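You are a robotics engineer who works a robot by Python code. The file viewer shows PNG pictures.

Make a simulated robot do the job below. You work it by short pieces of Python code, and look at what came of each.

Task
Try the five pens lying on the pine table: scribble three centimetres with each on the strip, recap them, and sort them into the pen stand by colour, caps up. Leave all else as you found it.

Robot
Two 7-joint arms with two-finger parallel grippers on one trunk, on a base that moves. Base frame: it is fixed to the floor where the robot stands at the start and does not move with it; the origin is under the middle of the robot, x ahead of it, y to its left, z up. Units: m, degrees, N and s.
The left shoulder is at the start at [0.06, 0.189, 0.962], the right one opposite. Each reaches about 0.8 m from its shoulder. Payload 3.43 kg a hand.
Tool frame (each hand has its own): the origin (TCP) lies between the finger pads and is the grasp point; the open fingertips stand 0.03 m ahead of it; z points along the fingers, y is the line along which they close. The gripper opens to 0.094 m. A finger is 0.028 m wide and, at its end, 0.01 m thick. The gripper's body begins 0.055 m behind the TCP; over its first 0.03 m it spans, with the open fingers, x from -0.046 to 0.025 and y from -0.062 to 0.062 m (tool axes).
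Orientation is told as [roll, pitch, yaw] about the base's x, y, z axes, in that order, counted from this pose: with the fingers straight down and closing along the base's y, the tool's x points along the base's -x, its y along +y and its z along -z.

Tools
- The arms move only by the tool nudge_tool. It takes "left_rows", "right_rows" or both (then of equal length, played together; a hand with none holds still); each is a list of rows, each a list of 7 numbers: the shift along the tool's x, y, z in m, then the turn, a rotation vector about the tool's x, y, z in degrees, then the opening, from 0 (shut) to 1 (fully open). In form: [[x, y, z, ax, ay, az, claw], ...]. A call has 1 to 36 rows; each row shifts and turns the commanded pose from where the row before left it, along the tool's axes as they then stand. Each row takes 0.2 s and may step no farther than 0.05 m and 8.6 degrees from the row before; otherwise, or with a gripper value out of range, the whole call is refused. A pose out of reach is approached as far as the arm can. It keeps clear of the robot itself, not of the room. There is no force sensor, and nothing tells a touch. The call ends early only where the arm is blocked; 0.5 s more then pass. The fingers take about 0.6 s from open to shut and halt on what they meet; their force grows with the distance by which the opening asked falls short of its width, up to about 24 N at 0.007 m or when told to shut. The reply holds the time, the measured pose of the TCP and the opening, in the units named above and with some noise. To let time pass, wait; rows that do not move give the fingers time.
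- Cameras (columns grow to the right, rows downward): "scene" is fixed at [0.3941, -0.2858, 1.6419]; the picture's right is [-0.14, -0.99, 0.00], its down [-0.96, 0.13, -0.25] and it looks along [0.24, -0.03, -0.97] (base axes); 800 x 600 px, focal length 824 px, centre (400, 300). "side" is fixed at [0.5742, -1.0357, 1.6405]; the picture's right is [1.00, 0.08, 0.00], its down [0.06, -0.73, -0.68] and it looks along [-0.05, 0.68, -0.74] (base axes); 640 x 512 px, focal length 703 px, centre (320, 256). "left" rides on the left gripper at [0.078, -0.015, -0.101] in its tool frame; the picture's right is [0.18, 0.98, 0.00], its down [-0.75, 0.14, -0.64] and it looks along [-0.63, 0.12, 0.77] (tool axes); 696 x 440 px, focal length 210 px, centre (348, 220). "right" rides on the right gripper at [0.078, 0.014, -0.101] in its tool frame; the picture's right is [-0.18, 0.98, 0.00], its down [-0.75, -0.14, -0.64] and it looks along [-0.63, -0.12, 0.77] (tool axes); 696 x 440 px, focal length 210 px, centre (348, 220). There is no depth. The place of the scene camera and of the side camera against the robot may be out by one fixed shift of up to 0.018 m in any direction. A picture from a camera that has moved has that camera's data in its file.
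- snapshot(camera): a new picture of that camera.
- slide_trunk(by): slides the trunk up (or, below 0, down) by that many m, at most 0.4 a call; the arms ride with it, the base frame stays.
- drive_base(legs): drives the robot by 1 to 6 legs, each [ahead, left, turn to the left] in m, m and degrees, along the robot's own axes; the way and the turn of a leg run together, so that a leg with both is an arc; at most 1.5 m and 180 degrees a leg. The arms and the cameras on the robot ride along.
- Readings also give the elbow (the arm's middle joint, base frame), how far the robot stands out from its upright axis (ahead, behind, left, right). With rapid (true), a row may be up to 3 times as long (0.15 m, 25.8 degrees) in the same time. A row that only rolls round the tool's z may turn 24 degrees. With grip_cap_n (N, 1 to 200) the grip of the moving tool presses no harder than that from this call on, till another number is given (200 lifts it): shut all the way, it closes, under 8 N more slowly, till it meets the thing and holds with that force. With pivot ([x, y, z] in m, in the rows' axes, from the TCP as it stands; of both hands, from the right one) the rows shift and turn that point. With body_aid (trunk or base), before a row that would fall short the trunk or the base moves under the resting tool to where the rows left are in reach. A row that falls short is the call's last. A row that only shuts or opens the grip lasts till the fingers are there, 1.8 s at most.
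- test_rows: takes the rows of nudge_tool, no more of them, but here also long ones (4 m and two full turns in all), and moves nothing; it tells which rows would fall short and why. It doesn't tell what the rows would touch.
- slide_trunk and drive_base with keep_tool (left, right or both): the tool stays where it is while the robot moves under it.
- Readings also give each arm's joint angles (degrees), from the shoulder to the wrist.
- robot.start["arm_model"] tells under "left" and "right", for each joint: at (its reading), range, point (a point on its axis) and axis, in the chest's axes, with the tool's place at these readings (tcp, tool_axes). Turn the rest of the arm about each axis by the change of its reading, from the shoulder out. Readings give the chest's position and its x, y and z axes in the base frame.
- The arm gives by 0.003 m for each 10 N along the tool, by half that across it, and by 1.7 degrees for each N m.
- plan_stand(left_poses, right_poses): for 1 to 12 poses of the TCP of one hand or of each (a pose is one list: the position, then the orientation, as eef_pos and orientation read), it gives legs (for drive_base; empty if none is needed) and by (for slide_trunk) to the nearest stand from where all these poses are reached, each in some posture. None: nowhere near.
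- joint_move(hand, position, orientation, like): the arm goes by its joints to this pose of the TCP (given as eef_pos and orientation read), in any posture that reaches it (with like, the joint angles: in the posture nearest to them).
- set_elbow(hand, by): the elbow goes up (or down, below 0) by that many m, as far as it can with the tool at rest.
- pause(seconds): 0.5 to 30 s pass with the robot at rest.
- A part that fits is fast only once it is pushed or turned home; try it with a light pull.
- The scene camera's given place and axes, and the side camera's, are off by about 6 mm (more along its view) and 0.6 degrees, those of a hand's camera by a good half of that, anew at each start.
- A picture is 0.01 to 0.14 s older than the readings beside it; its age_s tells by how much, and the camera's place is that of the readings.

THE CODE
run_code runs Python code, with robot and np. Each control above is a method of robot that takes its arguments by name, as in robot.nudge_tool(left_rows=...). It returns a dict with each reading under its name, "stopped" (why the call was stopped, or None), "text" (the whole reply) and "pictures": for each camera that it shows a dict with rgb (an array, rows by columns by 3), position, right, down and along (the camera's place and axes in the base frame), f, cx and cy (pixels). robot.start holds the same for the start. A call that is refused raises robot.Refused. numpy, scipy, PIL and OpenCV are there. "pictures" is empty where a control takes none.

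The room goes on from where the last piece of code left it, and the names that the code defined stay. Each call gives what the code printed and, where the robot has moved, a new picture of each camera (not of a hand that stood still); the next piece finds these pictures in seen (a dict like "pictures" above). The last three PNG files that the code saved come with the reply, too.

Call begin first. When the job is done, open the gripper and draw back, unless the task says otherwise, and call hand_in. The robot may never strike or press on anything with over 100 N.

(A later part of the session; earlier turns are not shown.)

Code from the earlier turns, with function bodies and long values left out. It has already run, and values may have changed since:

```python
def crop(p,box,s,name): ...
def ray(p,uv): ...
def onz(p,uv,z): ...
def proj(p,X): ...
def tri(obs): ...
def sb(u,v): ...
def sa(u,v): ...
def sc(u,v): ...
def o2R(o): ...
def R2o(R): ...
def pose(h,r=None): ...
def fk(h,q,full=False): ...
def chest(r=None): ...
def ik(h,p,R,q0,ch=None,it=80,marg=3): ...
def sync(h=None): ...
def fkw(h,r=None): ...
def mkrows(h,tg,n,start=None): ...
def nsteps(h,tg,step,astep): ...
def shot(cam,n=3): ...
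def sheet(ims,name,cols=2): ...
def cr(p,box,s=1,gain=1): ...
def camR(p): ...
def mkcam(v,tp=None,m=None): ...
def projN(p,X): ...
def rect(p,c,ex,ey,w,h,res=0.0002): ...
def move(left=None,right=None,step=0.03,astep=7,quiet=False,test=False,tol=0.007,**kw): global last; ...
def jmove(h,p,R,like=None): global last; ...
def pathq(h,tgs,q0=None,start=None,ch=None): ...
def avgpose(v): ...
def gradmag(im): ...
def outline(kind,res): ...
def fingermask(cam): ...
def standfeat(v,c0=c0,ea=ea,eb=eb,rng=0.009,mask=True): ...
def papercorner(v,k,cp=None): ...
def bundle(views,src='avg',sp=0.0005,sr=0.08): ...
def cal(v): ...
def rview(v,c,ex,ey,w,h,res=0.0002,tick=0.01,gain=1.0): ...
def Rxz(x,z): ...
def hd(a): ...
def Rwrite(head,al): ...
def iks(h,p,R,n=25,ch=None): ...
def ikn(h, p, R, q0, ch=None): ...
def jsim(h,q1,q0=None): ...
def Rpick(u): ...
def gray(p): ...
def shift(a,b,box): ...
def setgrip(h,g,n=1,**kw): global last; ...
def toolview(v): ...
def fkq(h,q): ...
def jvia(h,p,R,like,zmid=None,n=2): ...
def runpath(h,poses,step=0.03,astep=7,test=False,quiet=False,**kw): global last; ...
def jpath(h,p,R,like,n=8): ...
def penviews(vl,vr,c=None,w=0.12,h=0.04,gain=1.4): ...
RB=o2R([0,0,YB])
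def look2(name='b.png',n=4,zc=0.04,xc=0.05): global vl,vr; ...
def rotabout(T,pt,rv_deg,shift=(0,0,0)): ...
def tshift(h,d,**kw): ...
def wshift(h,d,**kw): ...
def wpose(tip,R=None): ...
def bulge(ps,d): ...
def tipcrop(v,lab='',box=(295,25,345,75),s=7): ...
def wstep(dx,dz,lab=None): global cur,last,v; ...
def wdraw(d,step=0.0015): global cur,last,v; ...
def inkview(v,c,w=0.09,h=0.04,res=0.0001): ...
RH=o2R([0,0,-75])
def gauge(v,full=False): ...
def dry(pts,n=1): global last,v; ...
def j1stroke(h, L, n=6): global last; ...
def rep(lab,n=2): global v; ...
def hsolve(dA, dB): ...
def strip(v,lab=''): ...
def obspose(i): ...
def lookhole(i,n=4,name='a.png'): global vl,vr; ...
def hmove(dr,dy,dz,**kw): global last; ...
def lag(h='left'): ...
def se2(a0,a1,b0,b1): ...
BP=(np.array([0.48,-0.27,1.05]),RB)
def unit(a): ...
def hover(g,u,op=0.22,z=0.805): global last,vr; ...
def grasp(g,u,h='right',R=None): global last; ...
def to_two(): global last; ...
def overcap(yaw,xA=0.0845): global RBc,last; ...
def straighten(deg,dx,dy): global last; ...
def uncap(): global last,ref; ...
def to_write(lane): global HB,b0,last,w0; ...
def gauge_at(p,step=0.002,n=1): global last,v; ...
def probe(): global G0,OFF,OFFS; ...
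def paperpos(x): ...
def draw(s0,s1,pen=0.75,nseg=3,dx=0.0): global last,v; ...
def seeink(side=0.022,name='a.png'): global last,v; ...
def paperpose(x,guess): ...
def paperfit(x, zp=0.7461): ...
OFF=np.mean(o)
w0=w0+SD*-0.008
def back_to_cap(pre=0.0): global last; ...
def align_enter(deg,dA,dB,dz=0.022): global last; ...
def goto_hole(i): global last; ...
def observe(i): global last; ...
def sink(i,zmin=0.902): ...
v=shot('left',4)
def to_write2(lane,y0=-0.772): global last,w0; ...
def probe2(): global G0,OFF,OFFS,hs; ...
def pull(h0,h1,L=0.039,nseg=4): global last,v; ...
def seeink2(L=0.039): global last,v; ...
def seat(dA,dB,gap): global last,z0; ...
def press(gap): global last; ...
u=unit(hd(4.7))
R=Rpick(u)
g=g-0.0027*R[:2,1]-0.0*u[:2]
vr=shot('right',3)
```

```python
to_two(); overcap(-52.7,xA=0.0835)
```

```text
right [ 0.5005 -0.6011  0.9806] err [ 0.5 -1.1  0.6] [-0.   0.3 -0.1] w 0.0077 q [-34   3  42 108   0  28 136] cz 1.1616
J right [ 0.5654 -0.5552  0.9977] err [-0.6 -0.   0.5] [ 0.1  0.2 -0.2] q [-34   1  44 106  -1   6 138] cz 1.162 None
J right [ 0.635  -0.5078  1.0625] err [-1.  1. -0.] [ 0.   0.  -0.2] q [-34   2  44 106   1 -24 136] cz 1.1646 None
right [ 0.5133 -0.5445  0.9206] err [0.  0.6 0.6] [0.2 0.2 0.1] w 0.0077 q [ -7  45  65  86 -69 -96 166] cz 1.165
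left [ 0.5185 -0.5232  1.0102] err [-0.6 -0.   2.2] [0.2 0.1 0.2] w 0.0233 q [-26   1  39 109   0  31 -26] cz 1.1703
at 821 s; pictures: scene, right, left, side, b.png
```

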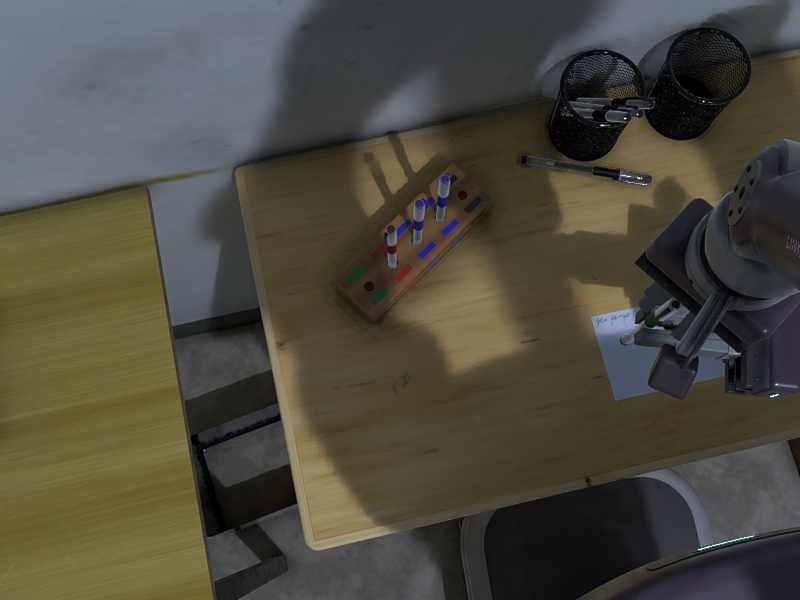

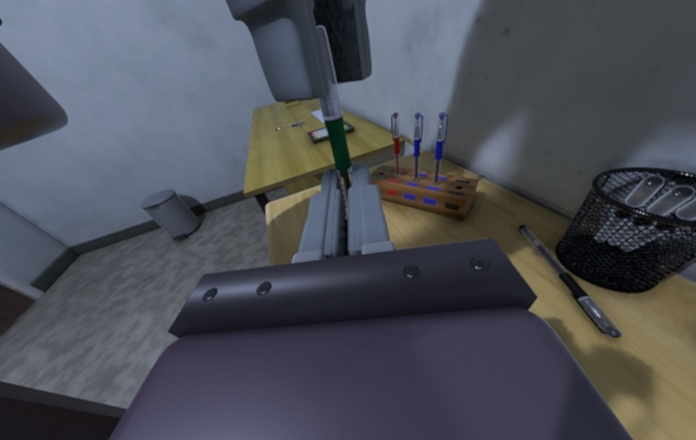

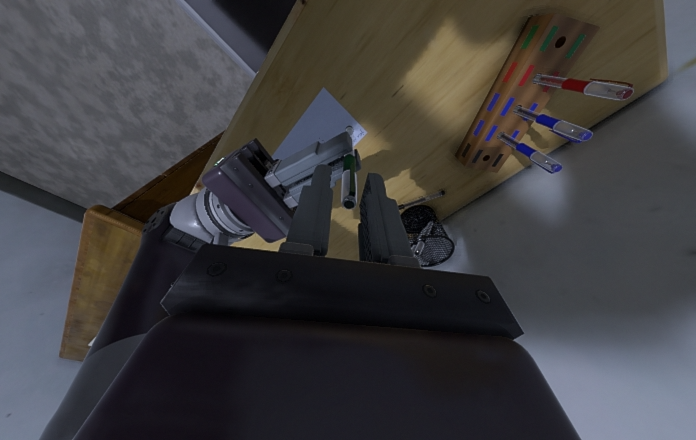

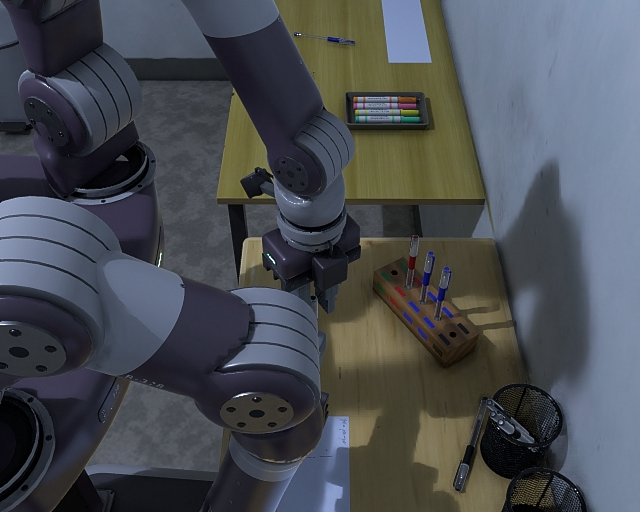

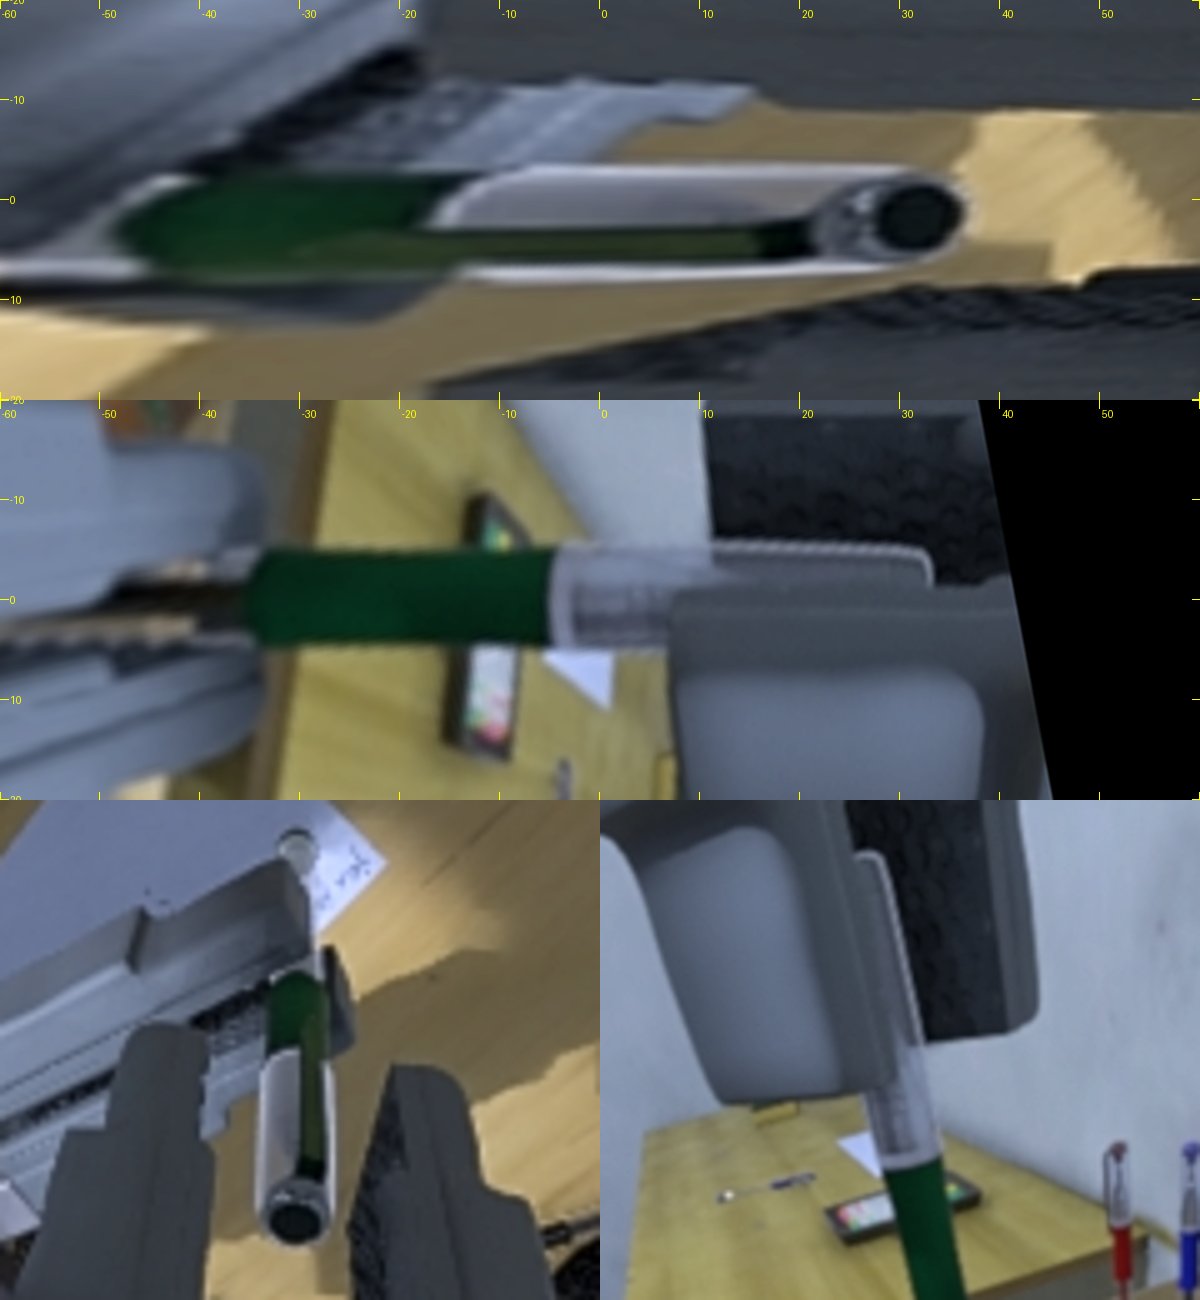

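```python
straighten(-1.1,0,1.1); wshift('left',[0,0,-0.0005],quiet=True); uncap()
```

```text
cap width 0.0102
0.004 -1.1 2.2 0.0102 0.0077
0.008 0.7 1.3 0.0102 0.0077
0.012 0.6 1.0 0.0102 0.0077
left [ 0.52   -0.5232  1.0451] err [-0.  -0.7  1.6] [0.  0.3 0.2] w 0.0101 q [-26  -2  36 109   0  38 -27] cz 1.1703
at 831 s; pictures: scene, right, left, side, a.png, b.png
```

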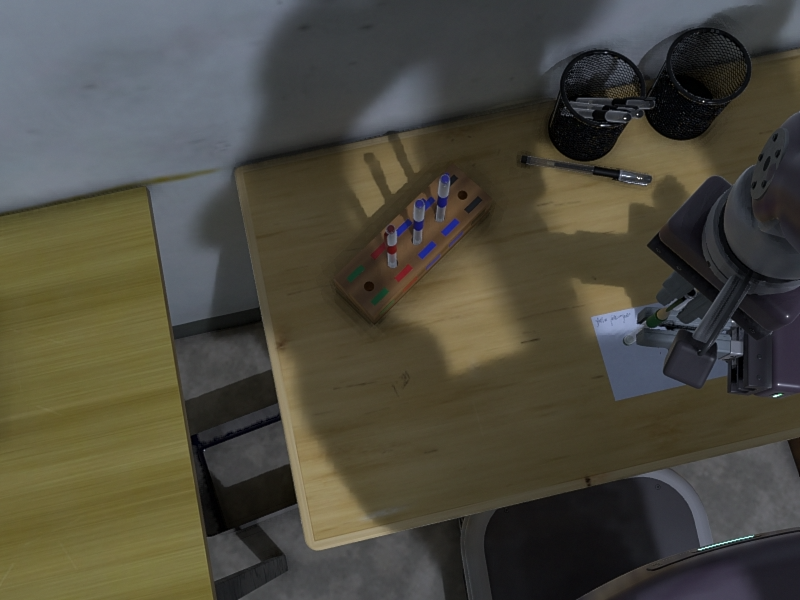

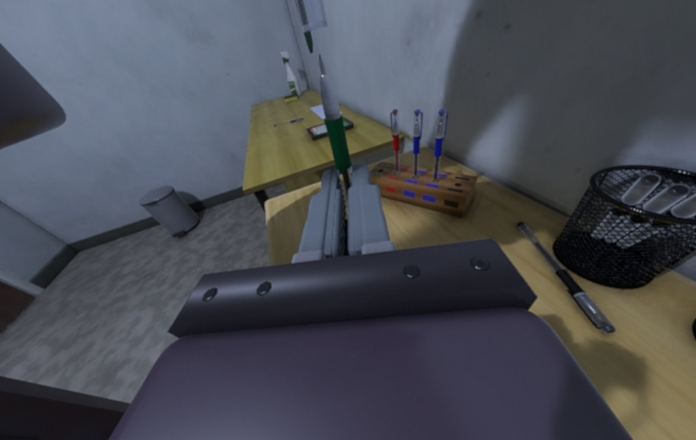

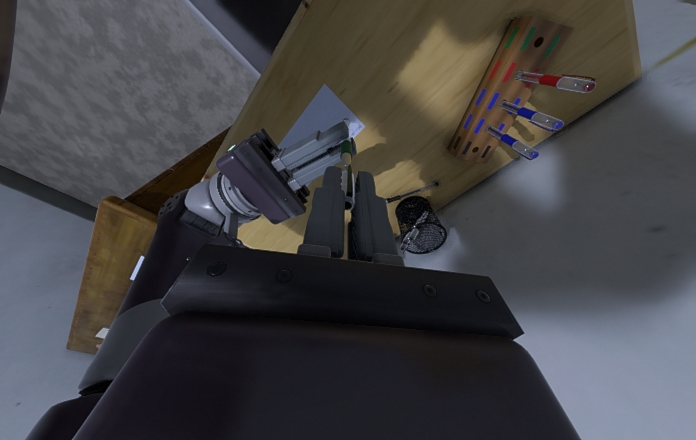

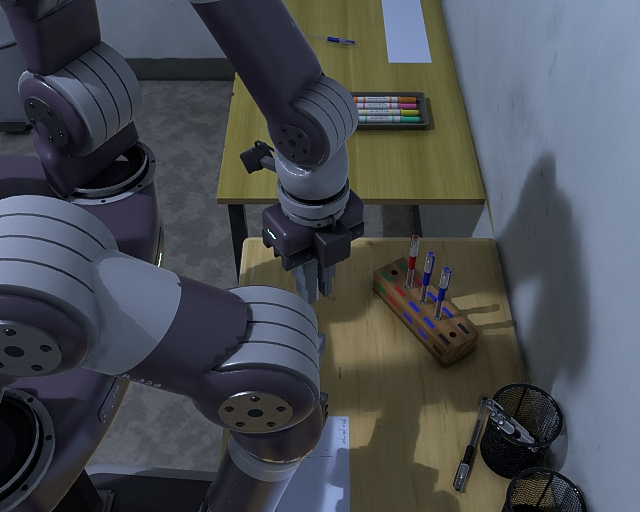

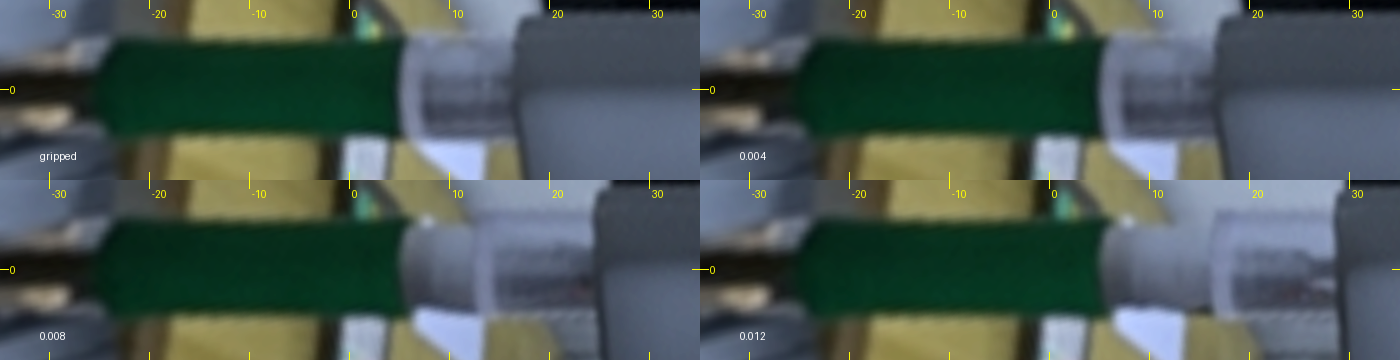

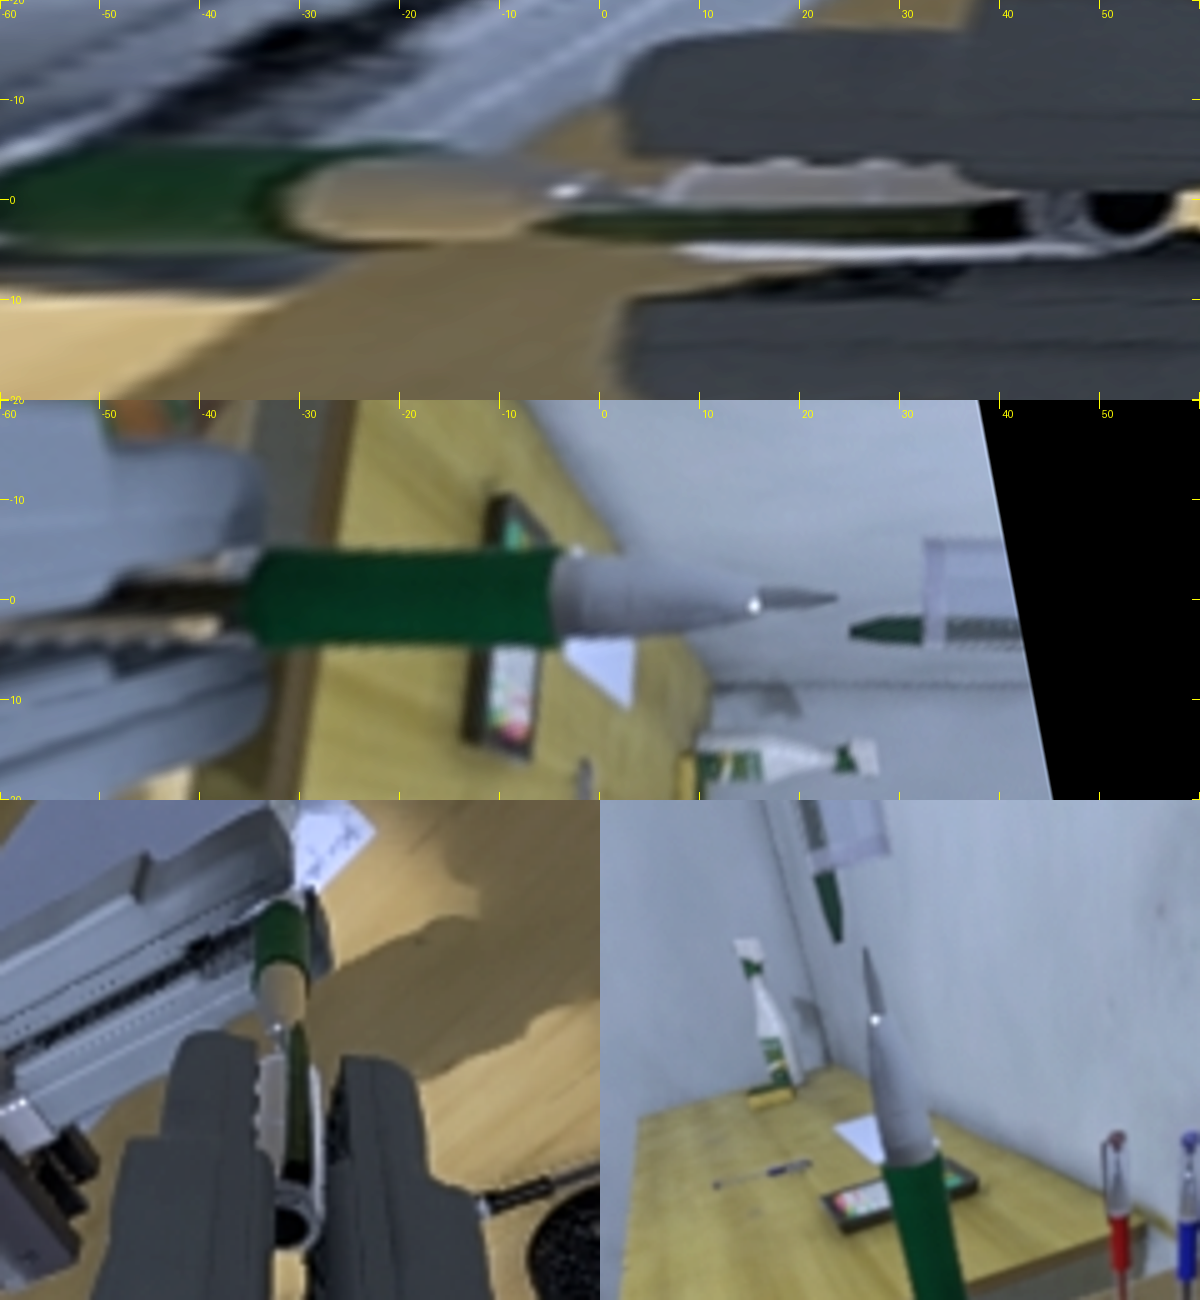

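```python
TIP=np.array([0.0745,0.0002,0.0225])
to_write2(0.559); probe2()
```

```text
right [ 0.5207 -0.5819  0.9221] err [0.5 0.3 0.3] [ 0.   0.3 -0.3] w 0.0077 q [ -2  11  84  74 -94 -60  13] cz 1.1745
right [ 0.5589 -0.7157  0.8478] err [ 2.5 -1.4  0.7] [ 0.   0.4 -0.3] w 0.0077 q [  22   38   72   56 -118  -66   15] cz 1.1667
first 2.658993433533322
[[ 0.04   0.032  0.024  0.016  0.008  0.   ]
 [ 2.667  2.061  2.395  1.972  2.448  1.726]
 [ 1.016  0.37   0.065 -0.109  0.626 -0.364]]
h -0.7 g 2.36 excess 0.86 lag 0.7
h -1.2 g 2.18 excess 1.18 lag 0.6
OFF 2.2114458553451897 G0 2.2688630891957366
at 861 s; pictures: scene, right, left, side
```

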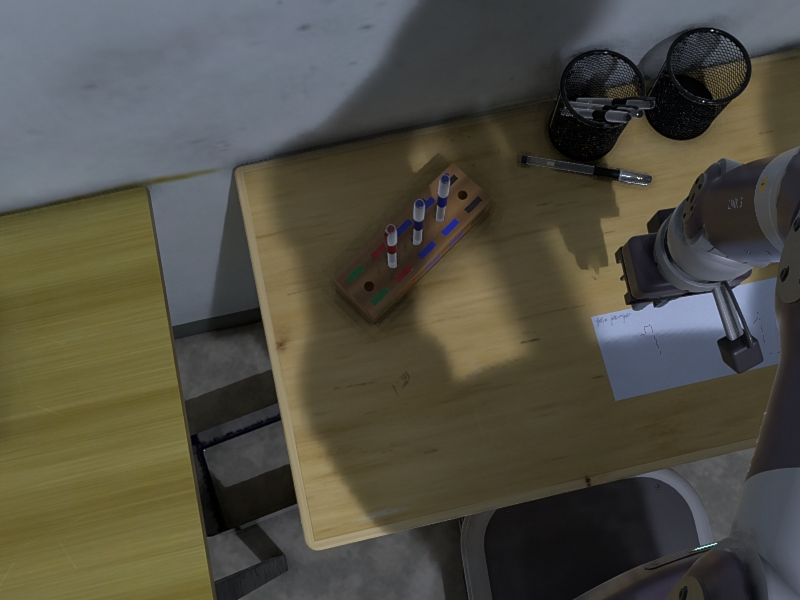

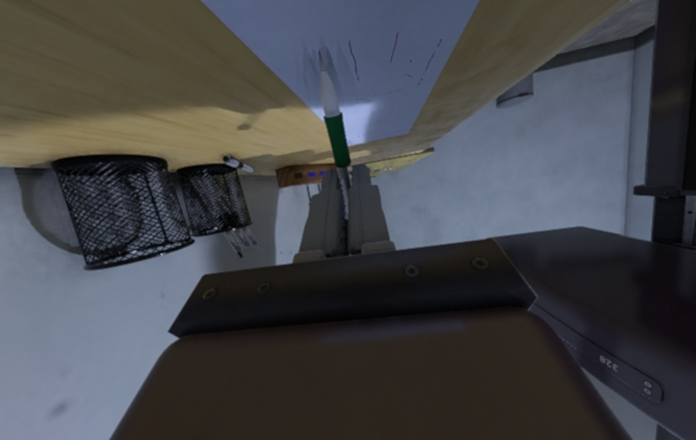

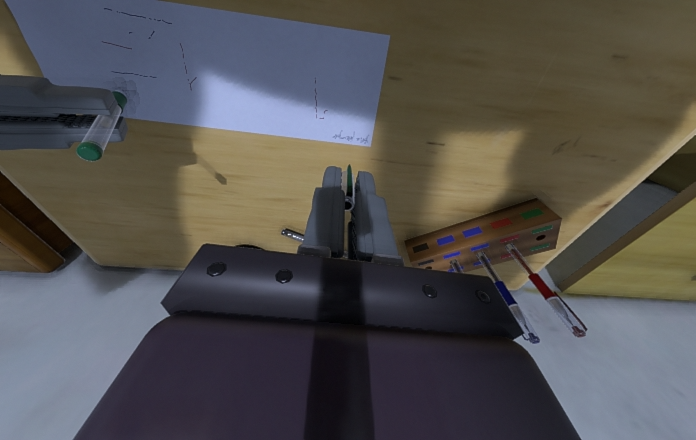

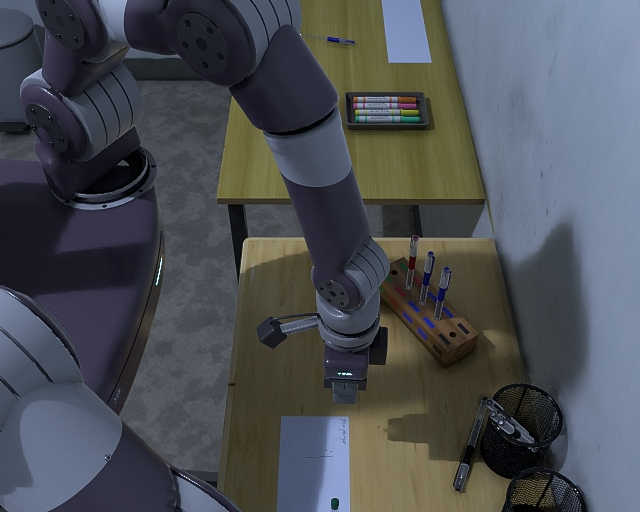

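```python
for h in (-1.6,-2.0):
    g_=gauge_at(w0+[0,0,h/1000],n=3); print('h %.1f g %.2f excess %.2f lag %.1f'%(h,g_,g_-h-OFF,lag('right')))
cr(v,(280,10,380,120),8,1.5).save('a.png')
```

```text
h -1.6 g 2.20 excess 1.59 lag 0.9
h -2.0 g 2.21 excess 2.00 lag 1.2
at 862 s; pictures: scene, side, a.png
```

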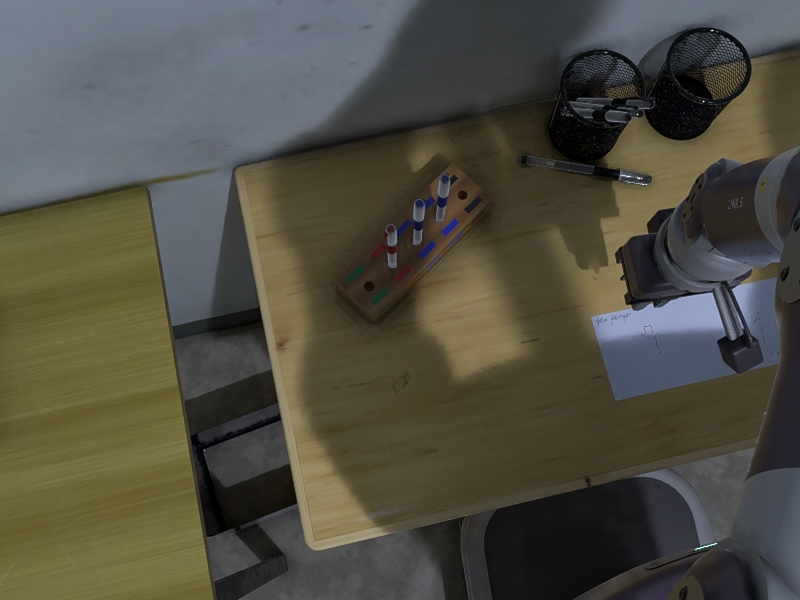

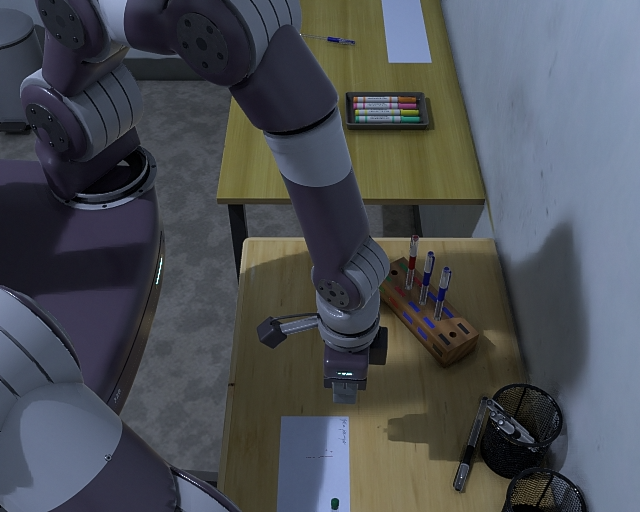

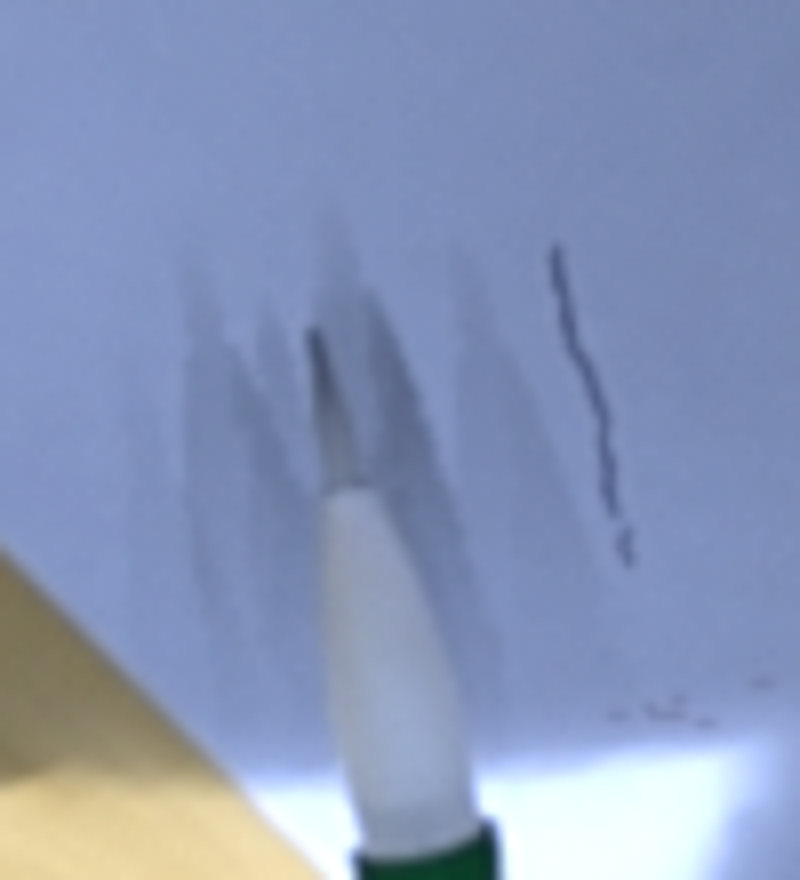

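```python
gauge_at(w0+[0,0,-0.0014]); pull(-1.4,-2.3); seeink2()
```

```text
s 9.8 g 2.03 lag 1.2 paper px [ 0. -0.]
s 19.5 g 2.01 lag 1.1 paper px [-0.27  0.06]
s 29.2 g 1.85 lag 1.3 paper px [-0.36  0.06]
s 39.0 g 1.81 lag 1.5 paper px [-0.59  0.06]
at 874 s; pictures: scene, right, side, a.png
```

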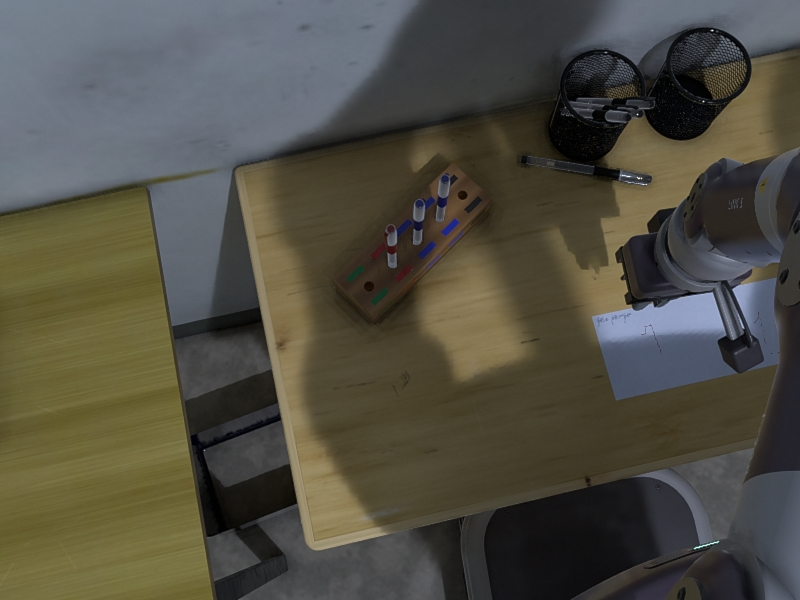

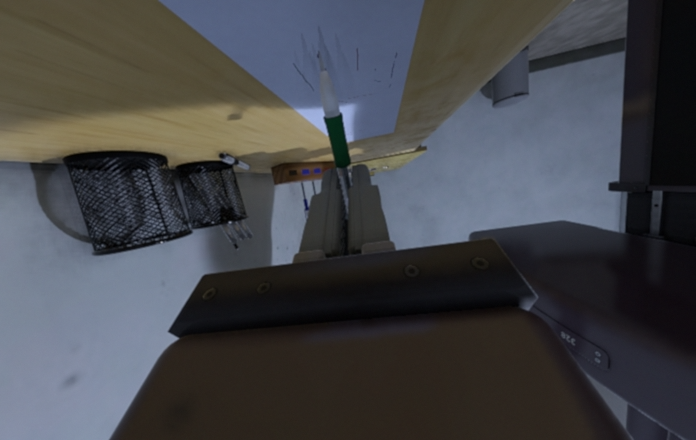

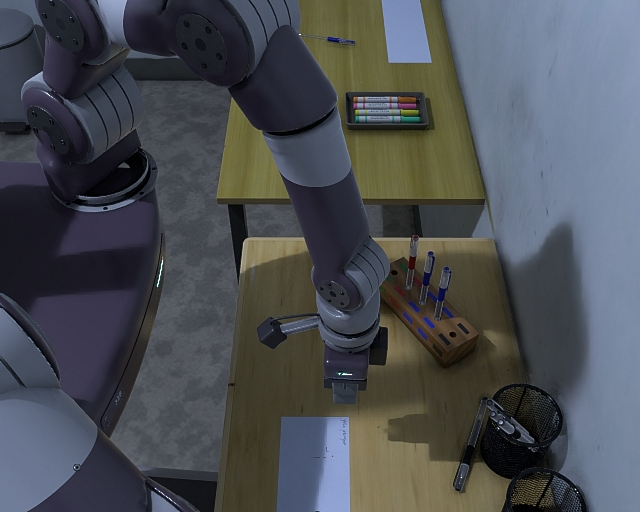

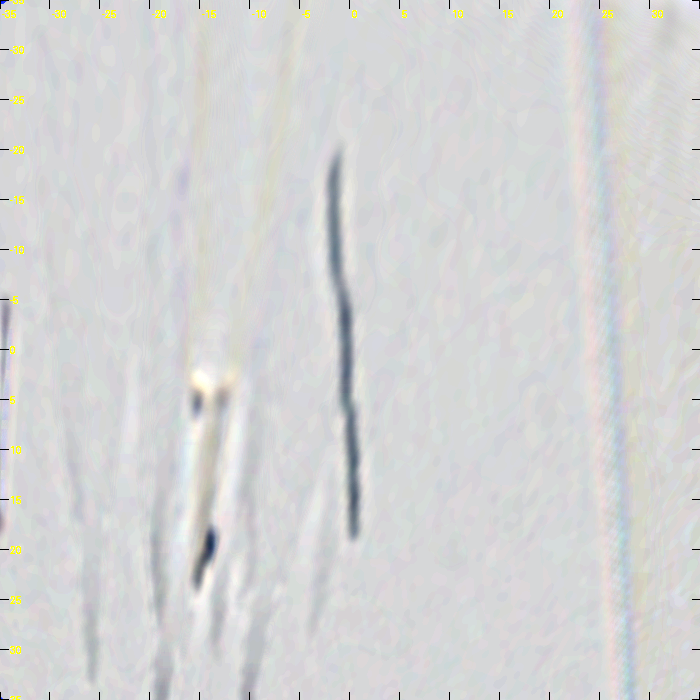

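```python
move(left=([0.53,-0.48,0.95],RH),quiet=True); back_to_cap(pre=0.6)
```

```text
right [ 0.5122 -0.5446  0.9223] err [-0.7  1.9  1.6] [-0.2  0.2  0.2] w 0.0077 q [ -7  46  58  93 -69 -95 164] cz 1.1604
left [ 0.5222 -0.5236  1.047 ] err [ 2.2 -1.1  1.5] [0.1 0.2 0.3] w 0.0101 q [-26  -1  32 111   0  38 -26] cz 1.1665
at 893 s; pictures: scene, right, left, side, b.png
```

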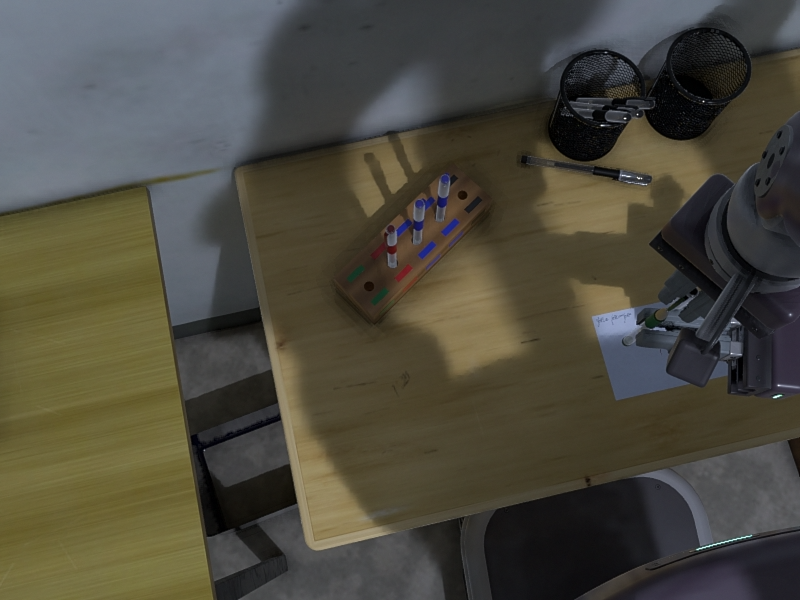

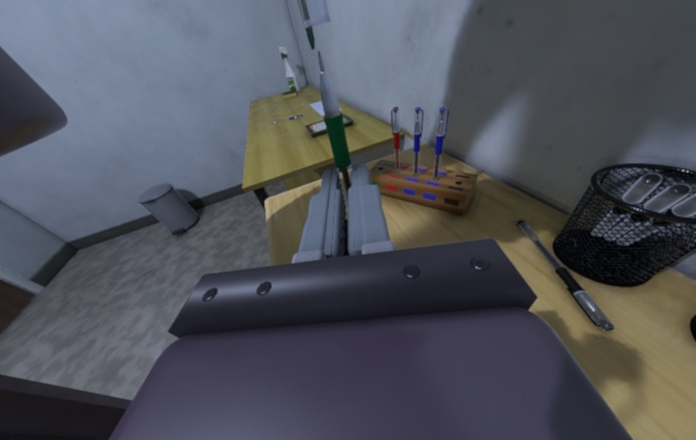

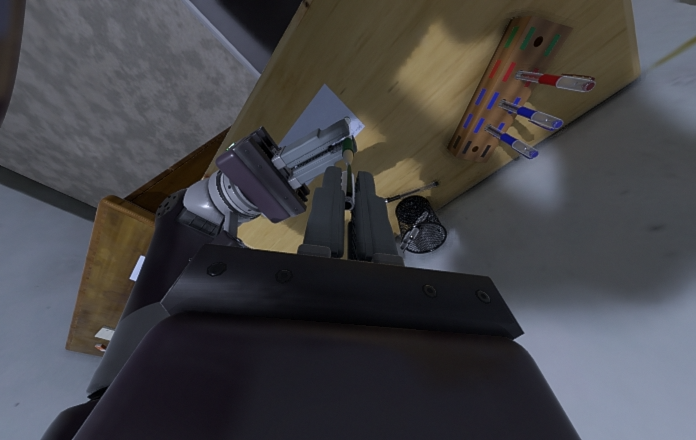

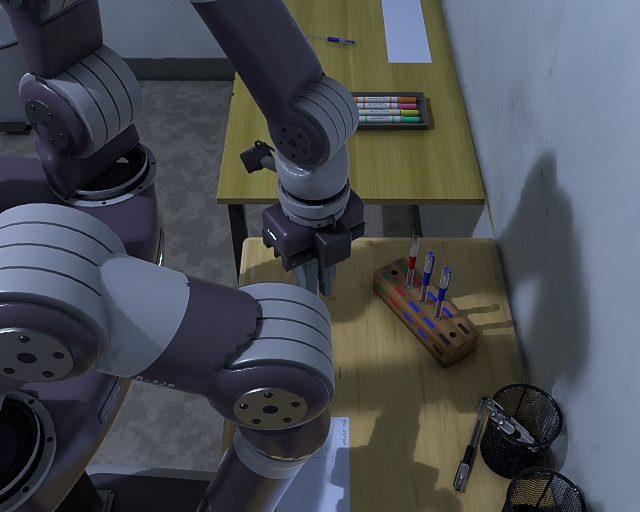

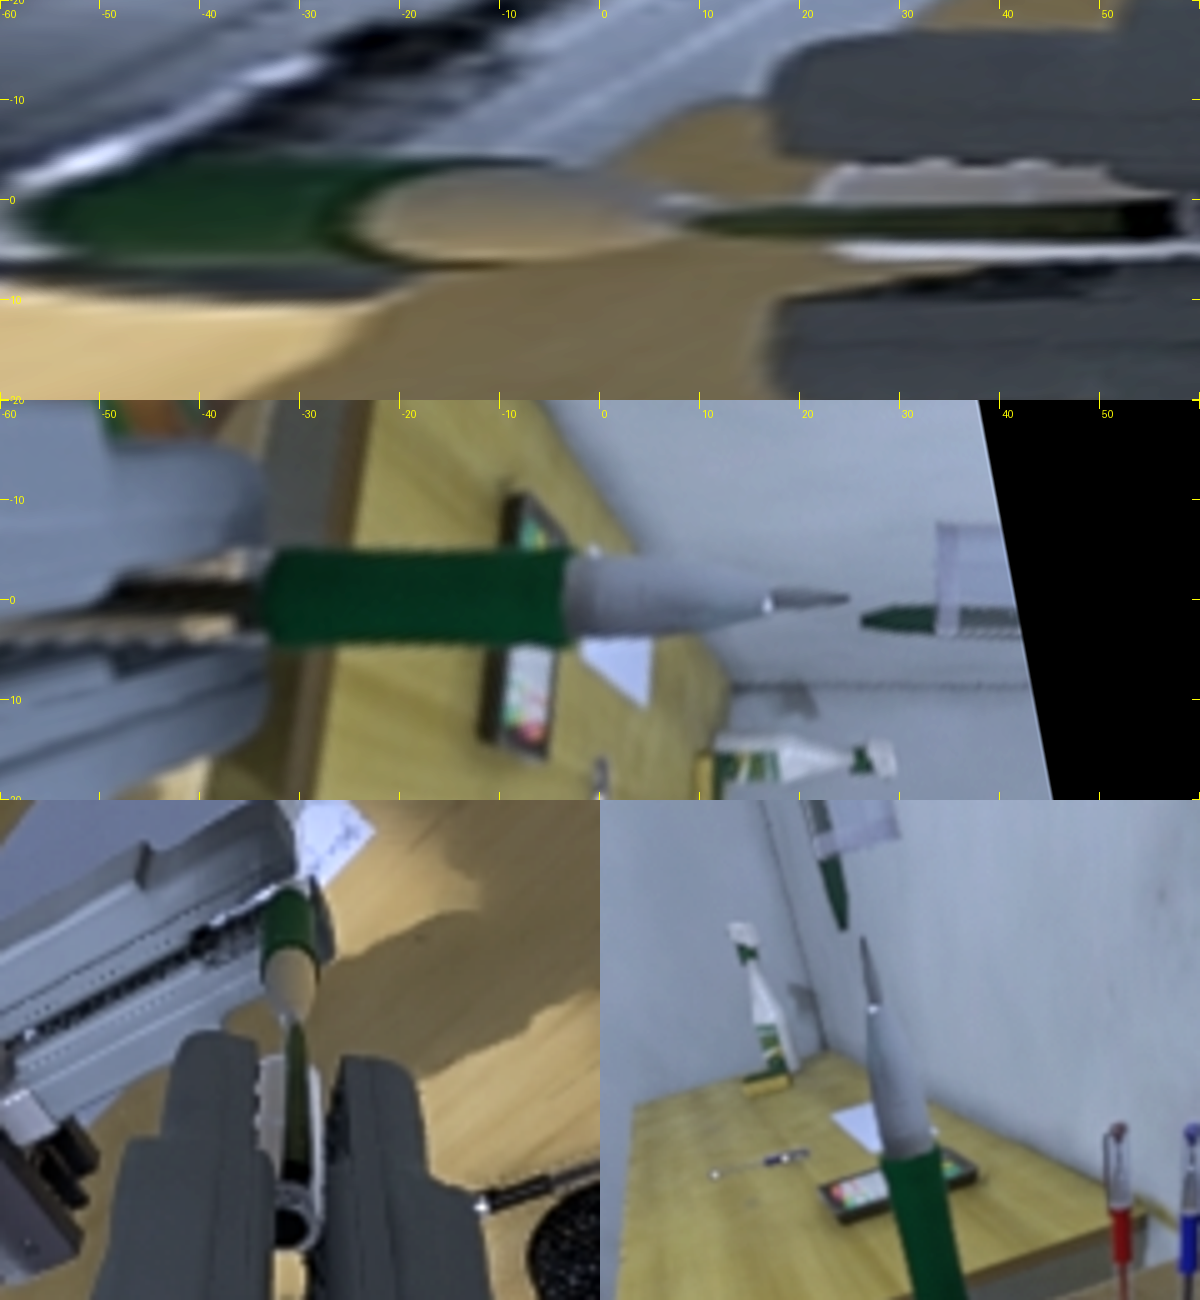

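```python
align_enter(0.0,-1.9,0.2,dz=0.019)
```

```text
at 896 s; pictures: scene, left, side, b.png
```

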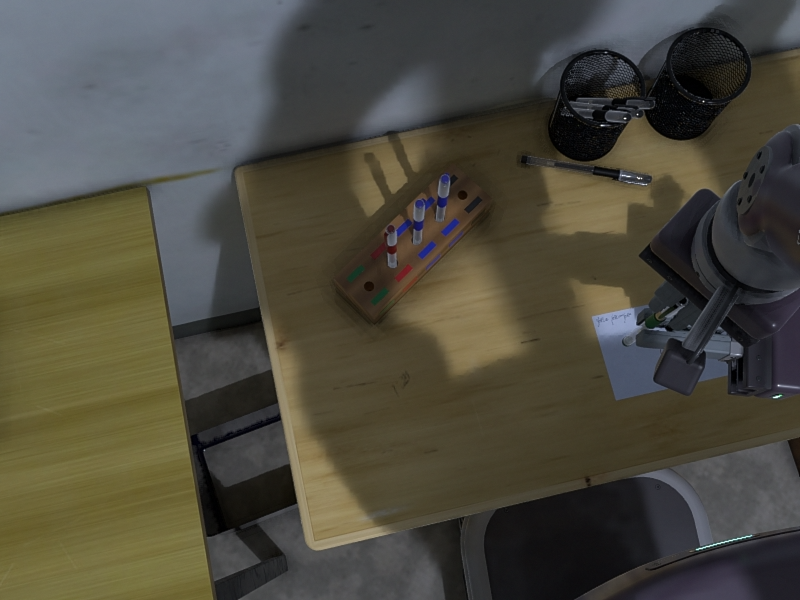

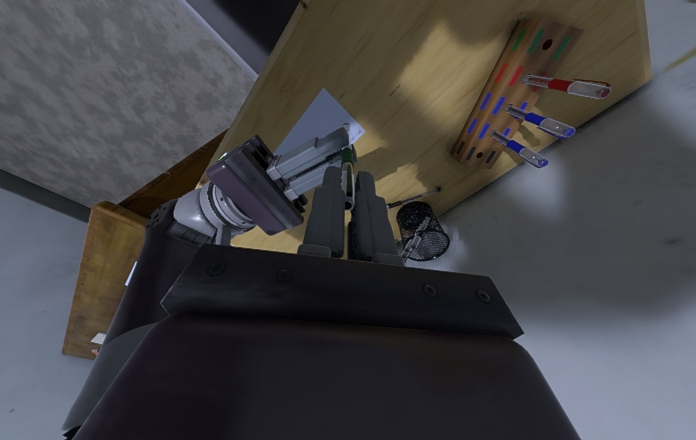

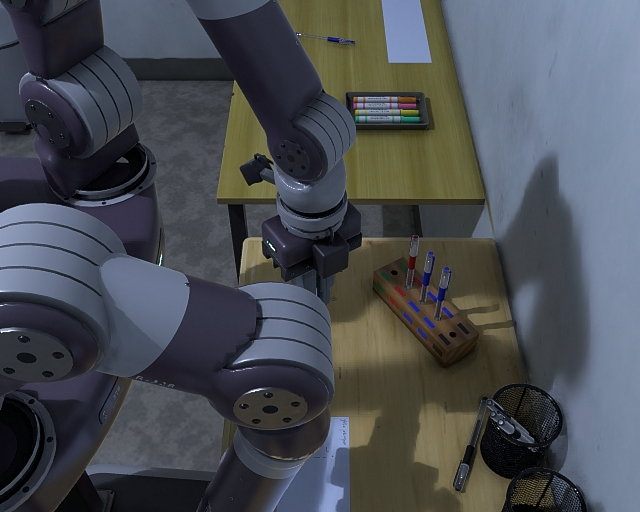

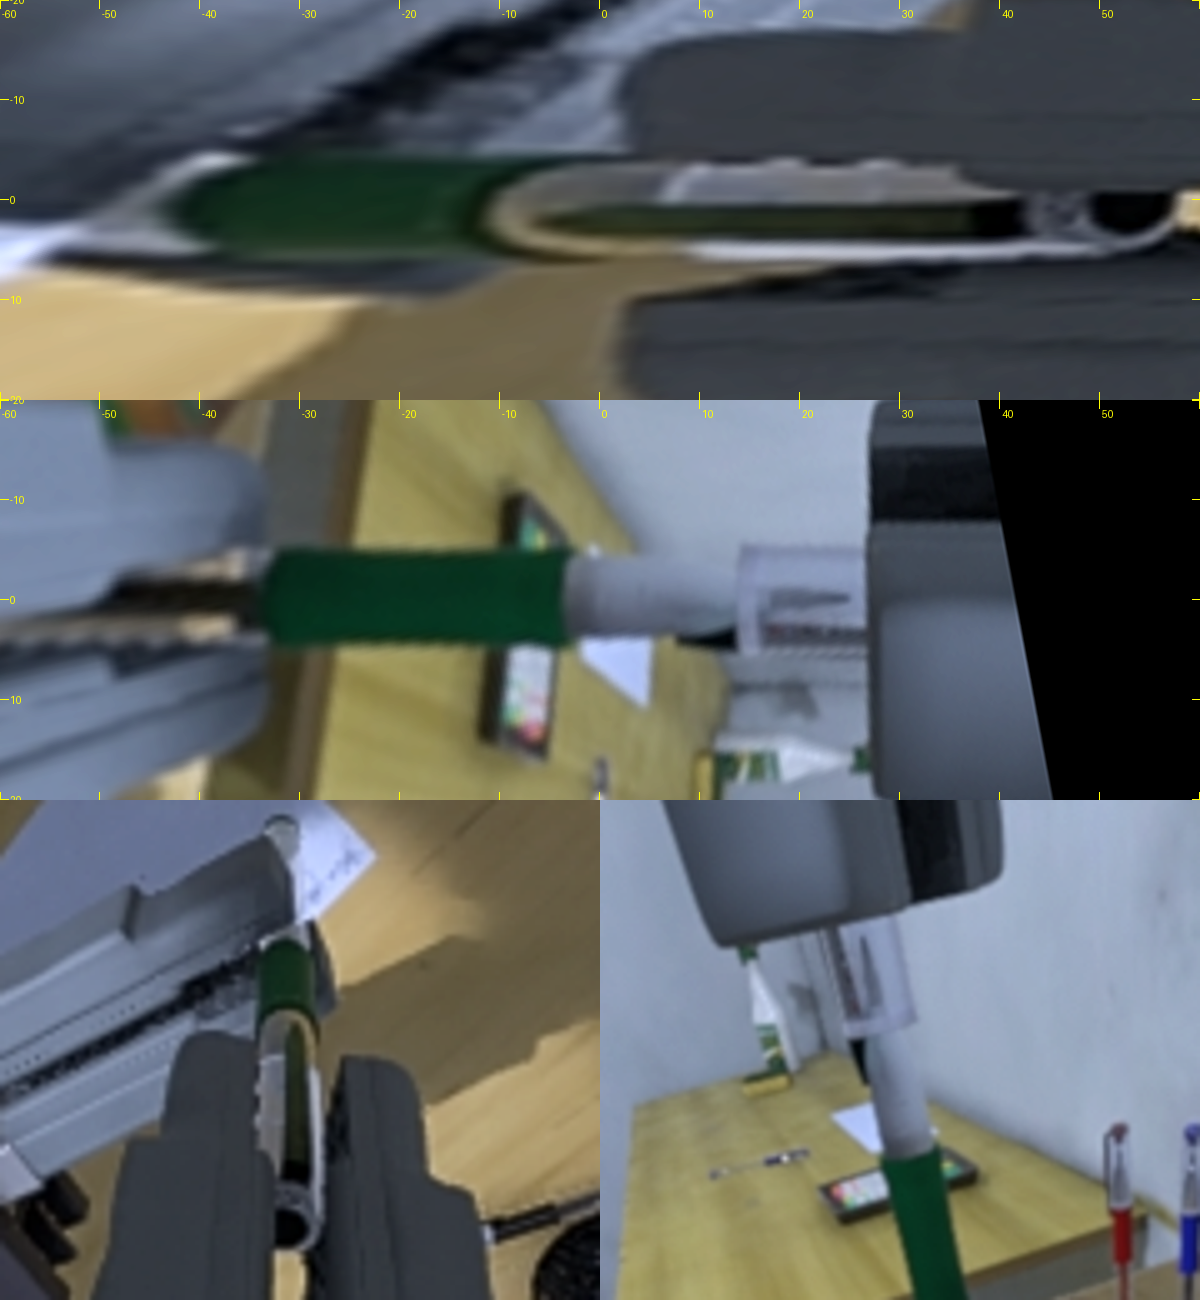

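```python
seat(0.1,-0.1,17.4)
```

```text
1.0265000000000002 0.6 0.6
5.4 1.4 0.5 0.0101 0.0077
9.4 1.3 0.3 0.0101 0.0077
13.4 0.9 0.6 0.0101 0.0077
15.9 1.3 0.7 0.0101 0.0077
17.9 1.2 0.6 0.0101 0.0077
at 903 s; pictures: scene, left, side, a.png
```

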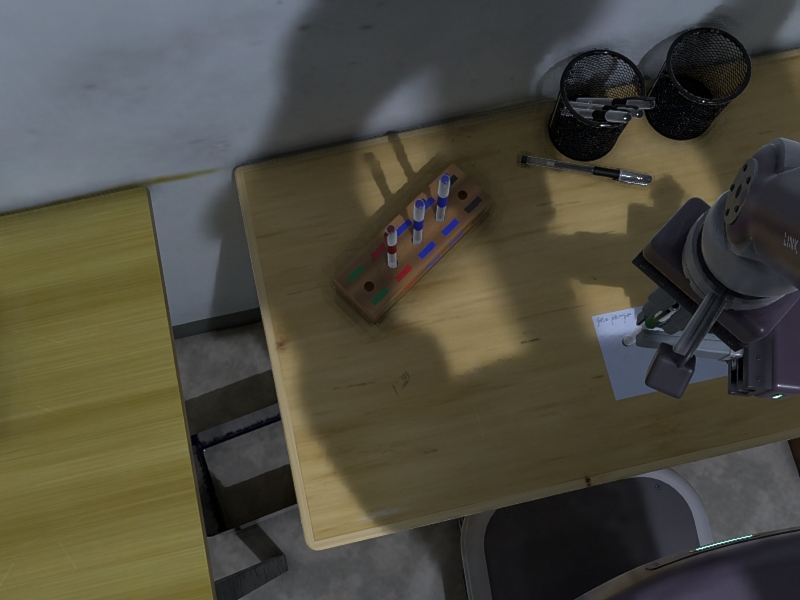

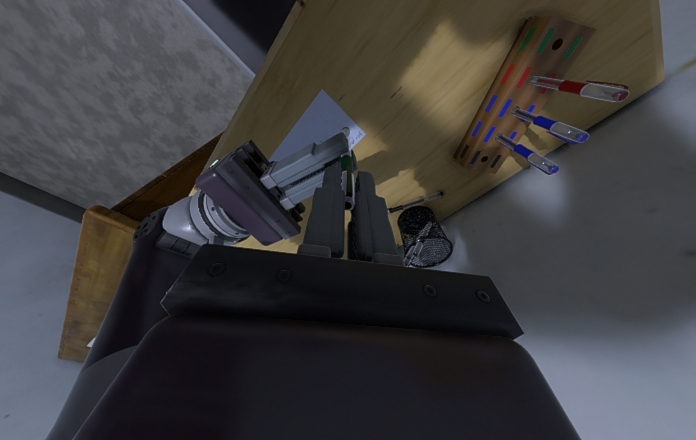

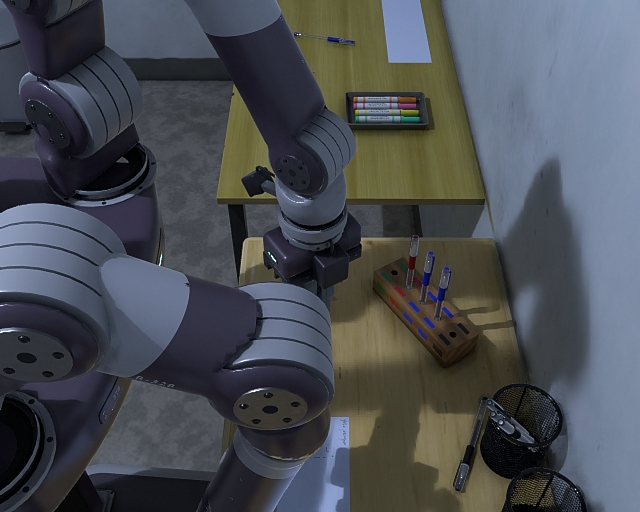

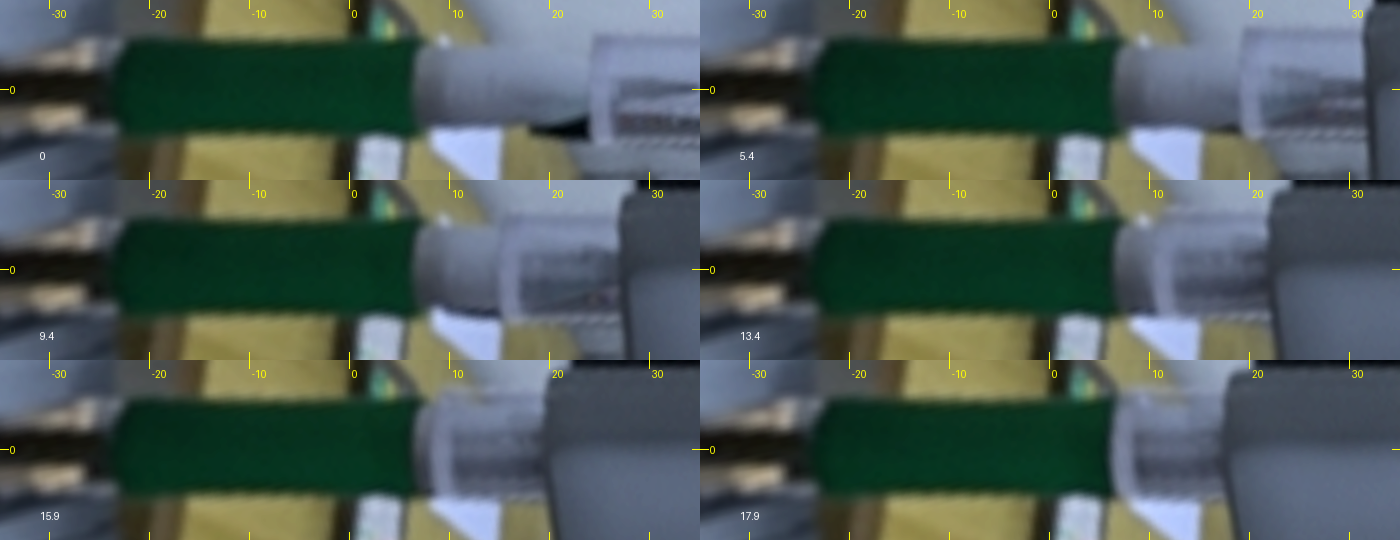

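```python
press(17.6)
```

```text
20.1 2.1 -0.2 0.0101 0.0077
22.1 3.4 -0.6 0.0101 0.0077
24.1 4.9 -1.5 0.0101 0.0077
18.1 1.7 0.1 0.0101 0.0077
14.9 -0.8 1.1 0.0101 0.0077
17.6 0.9 0.0 0.0101 0.0077
at 910 s; pictures: scene, side, a.png
```

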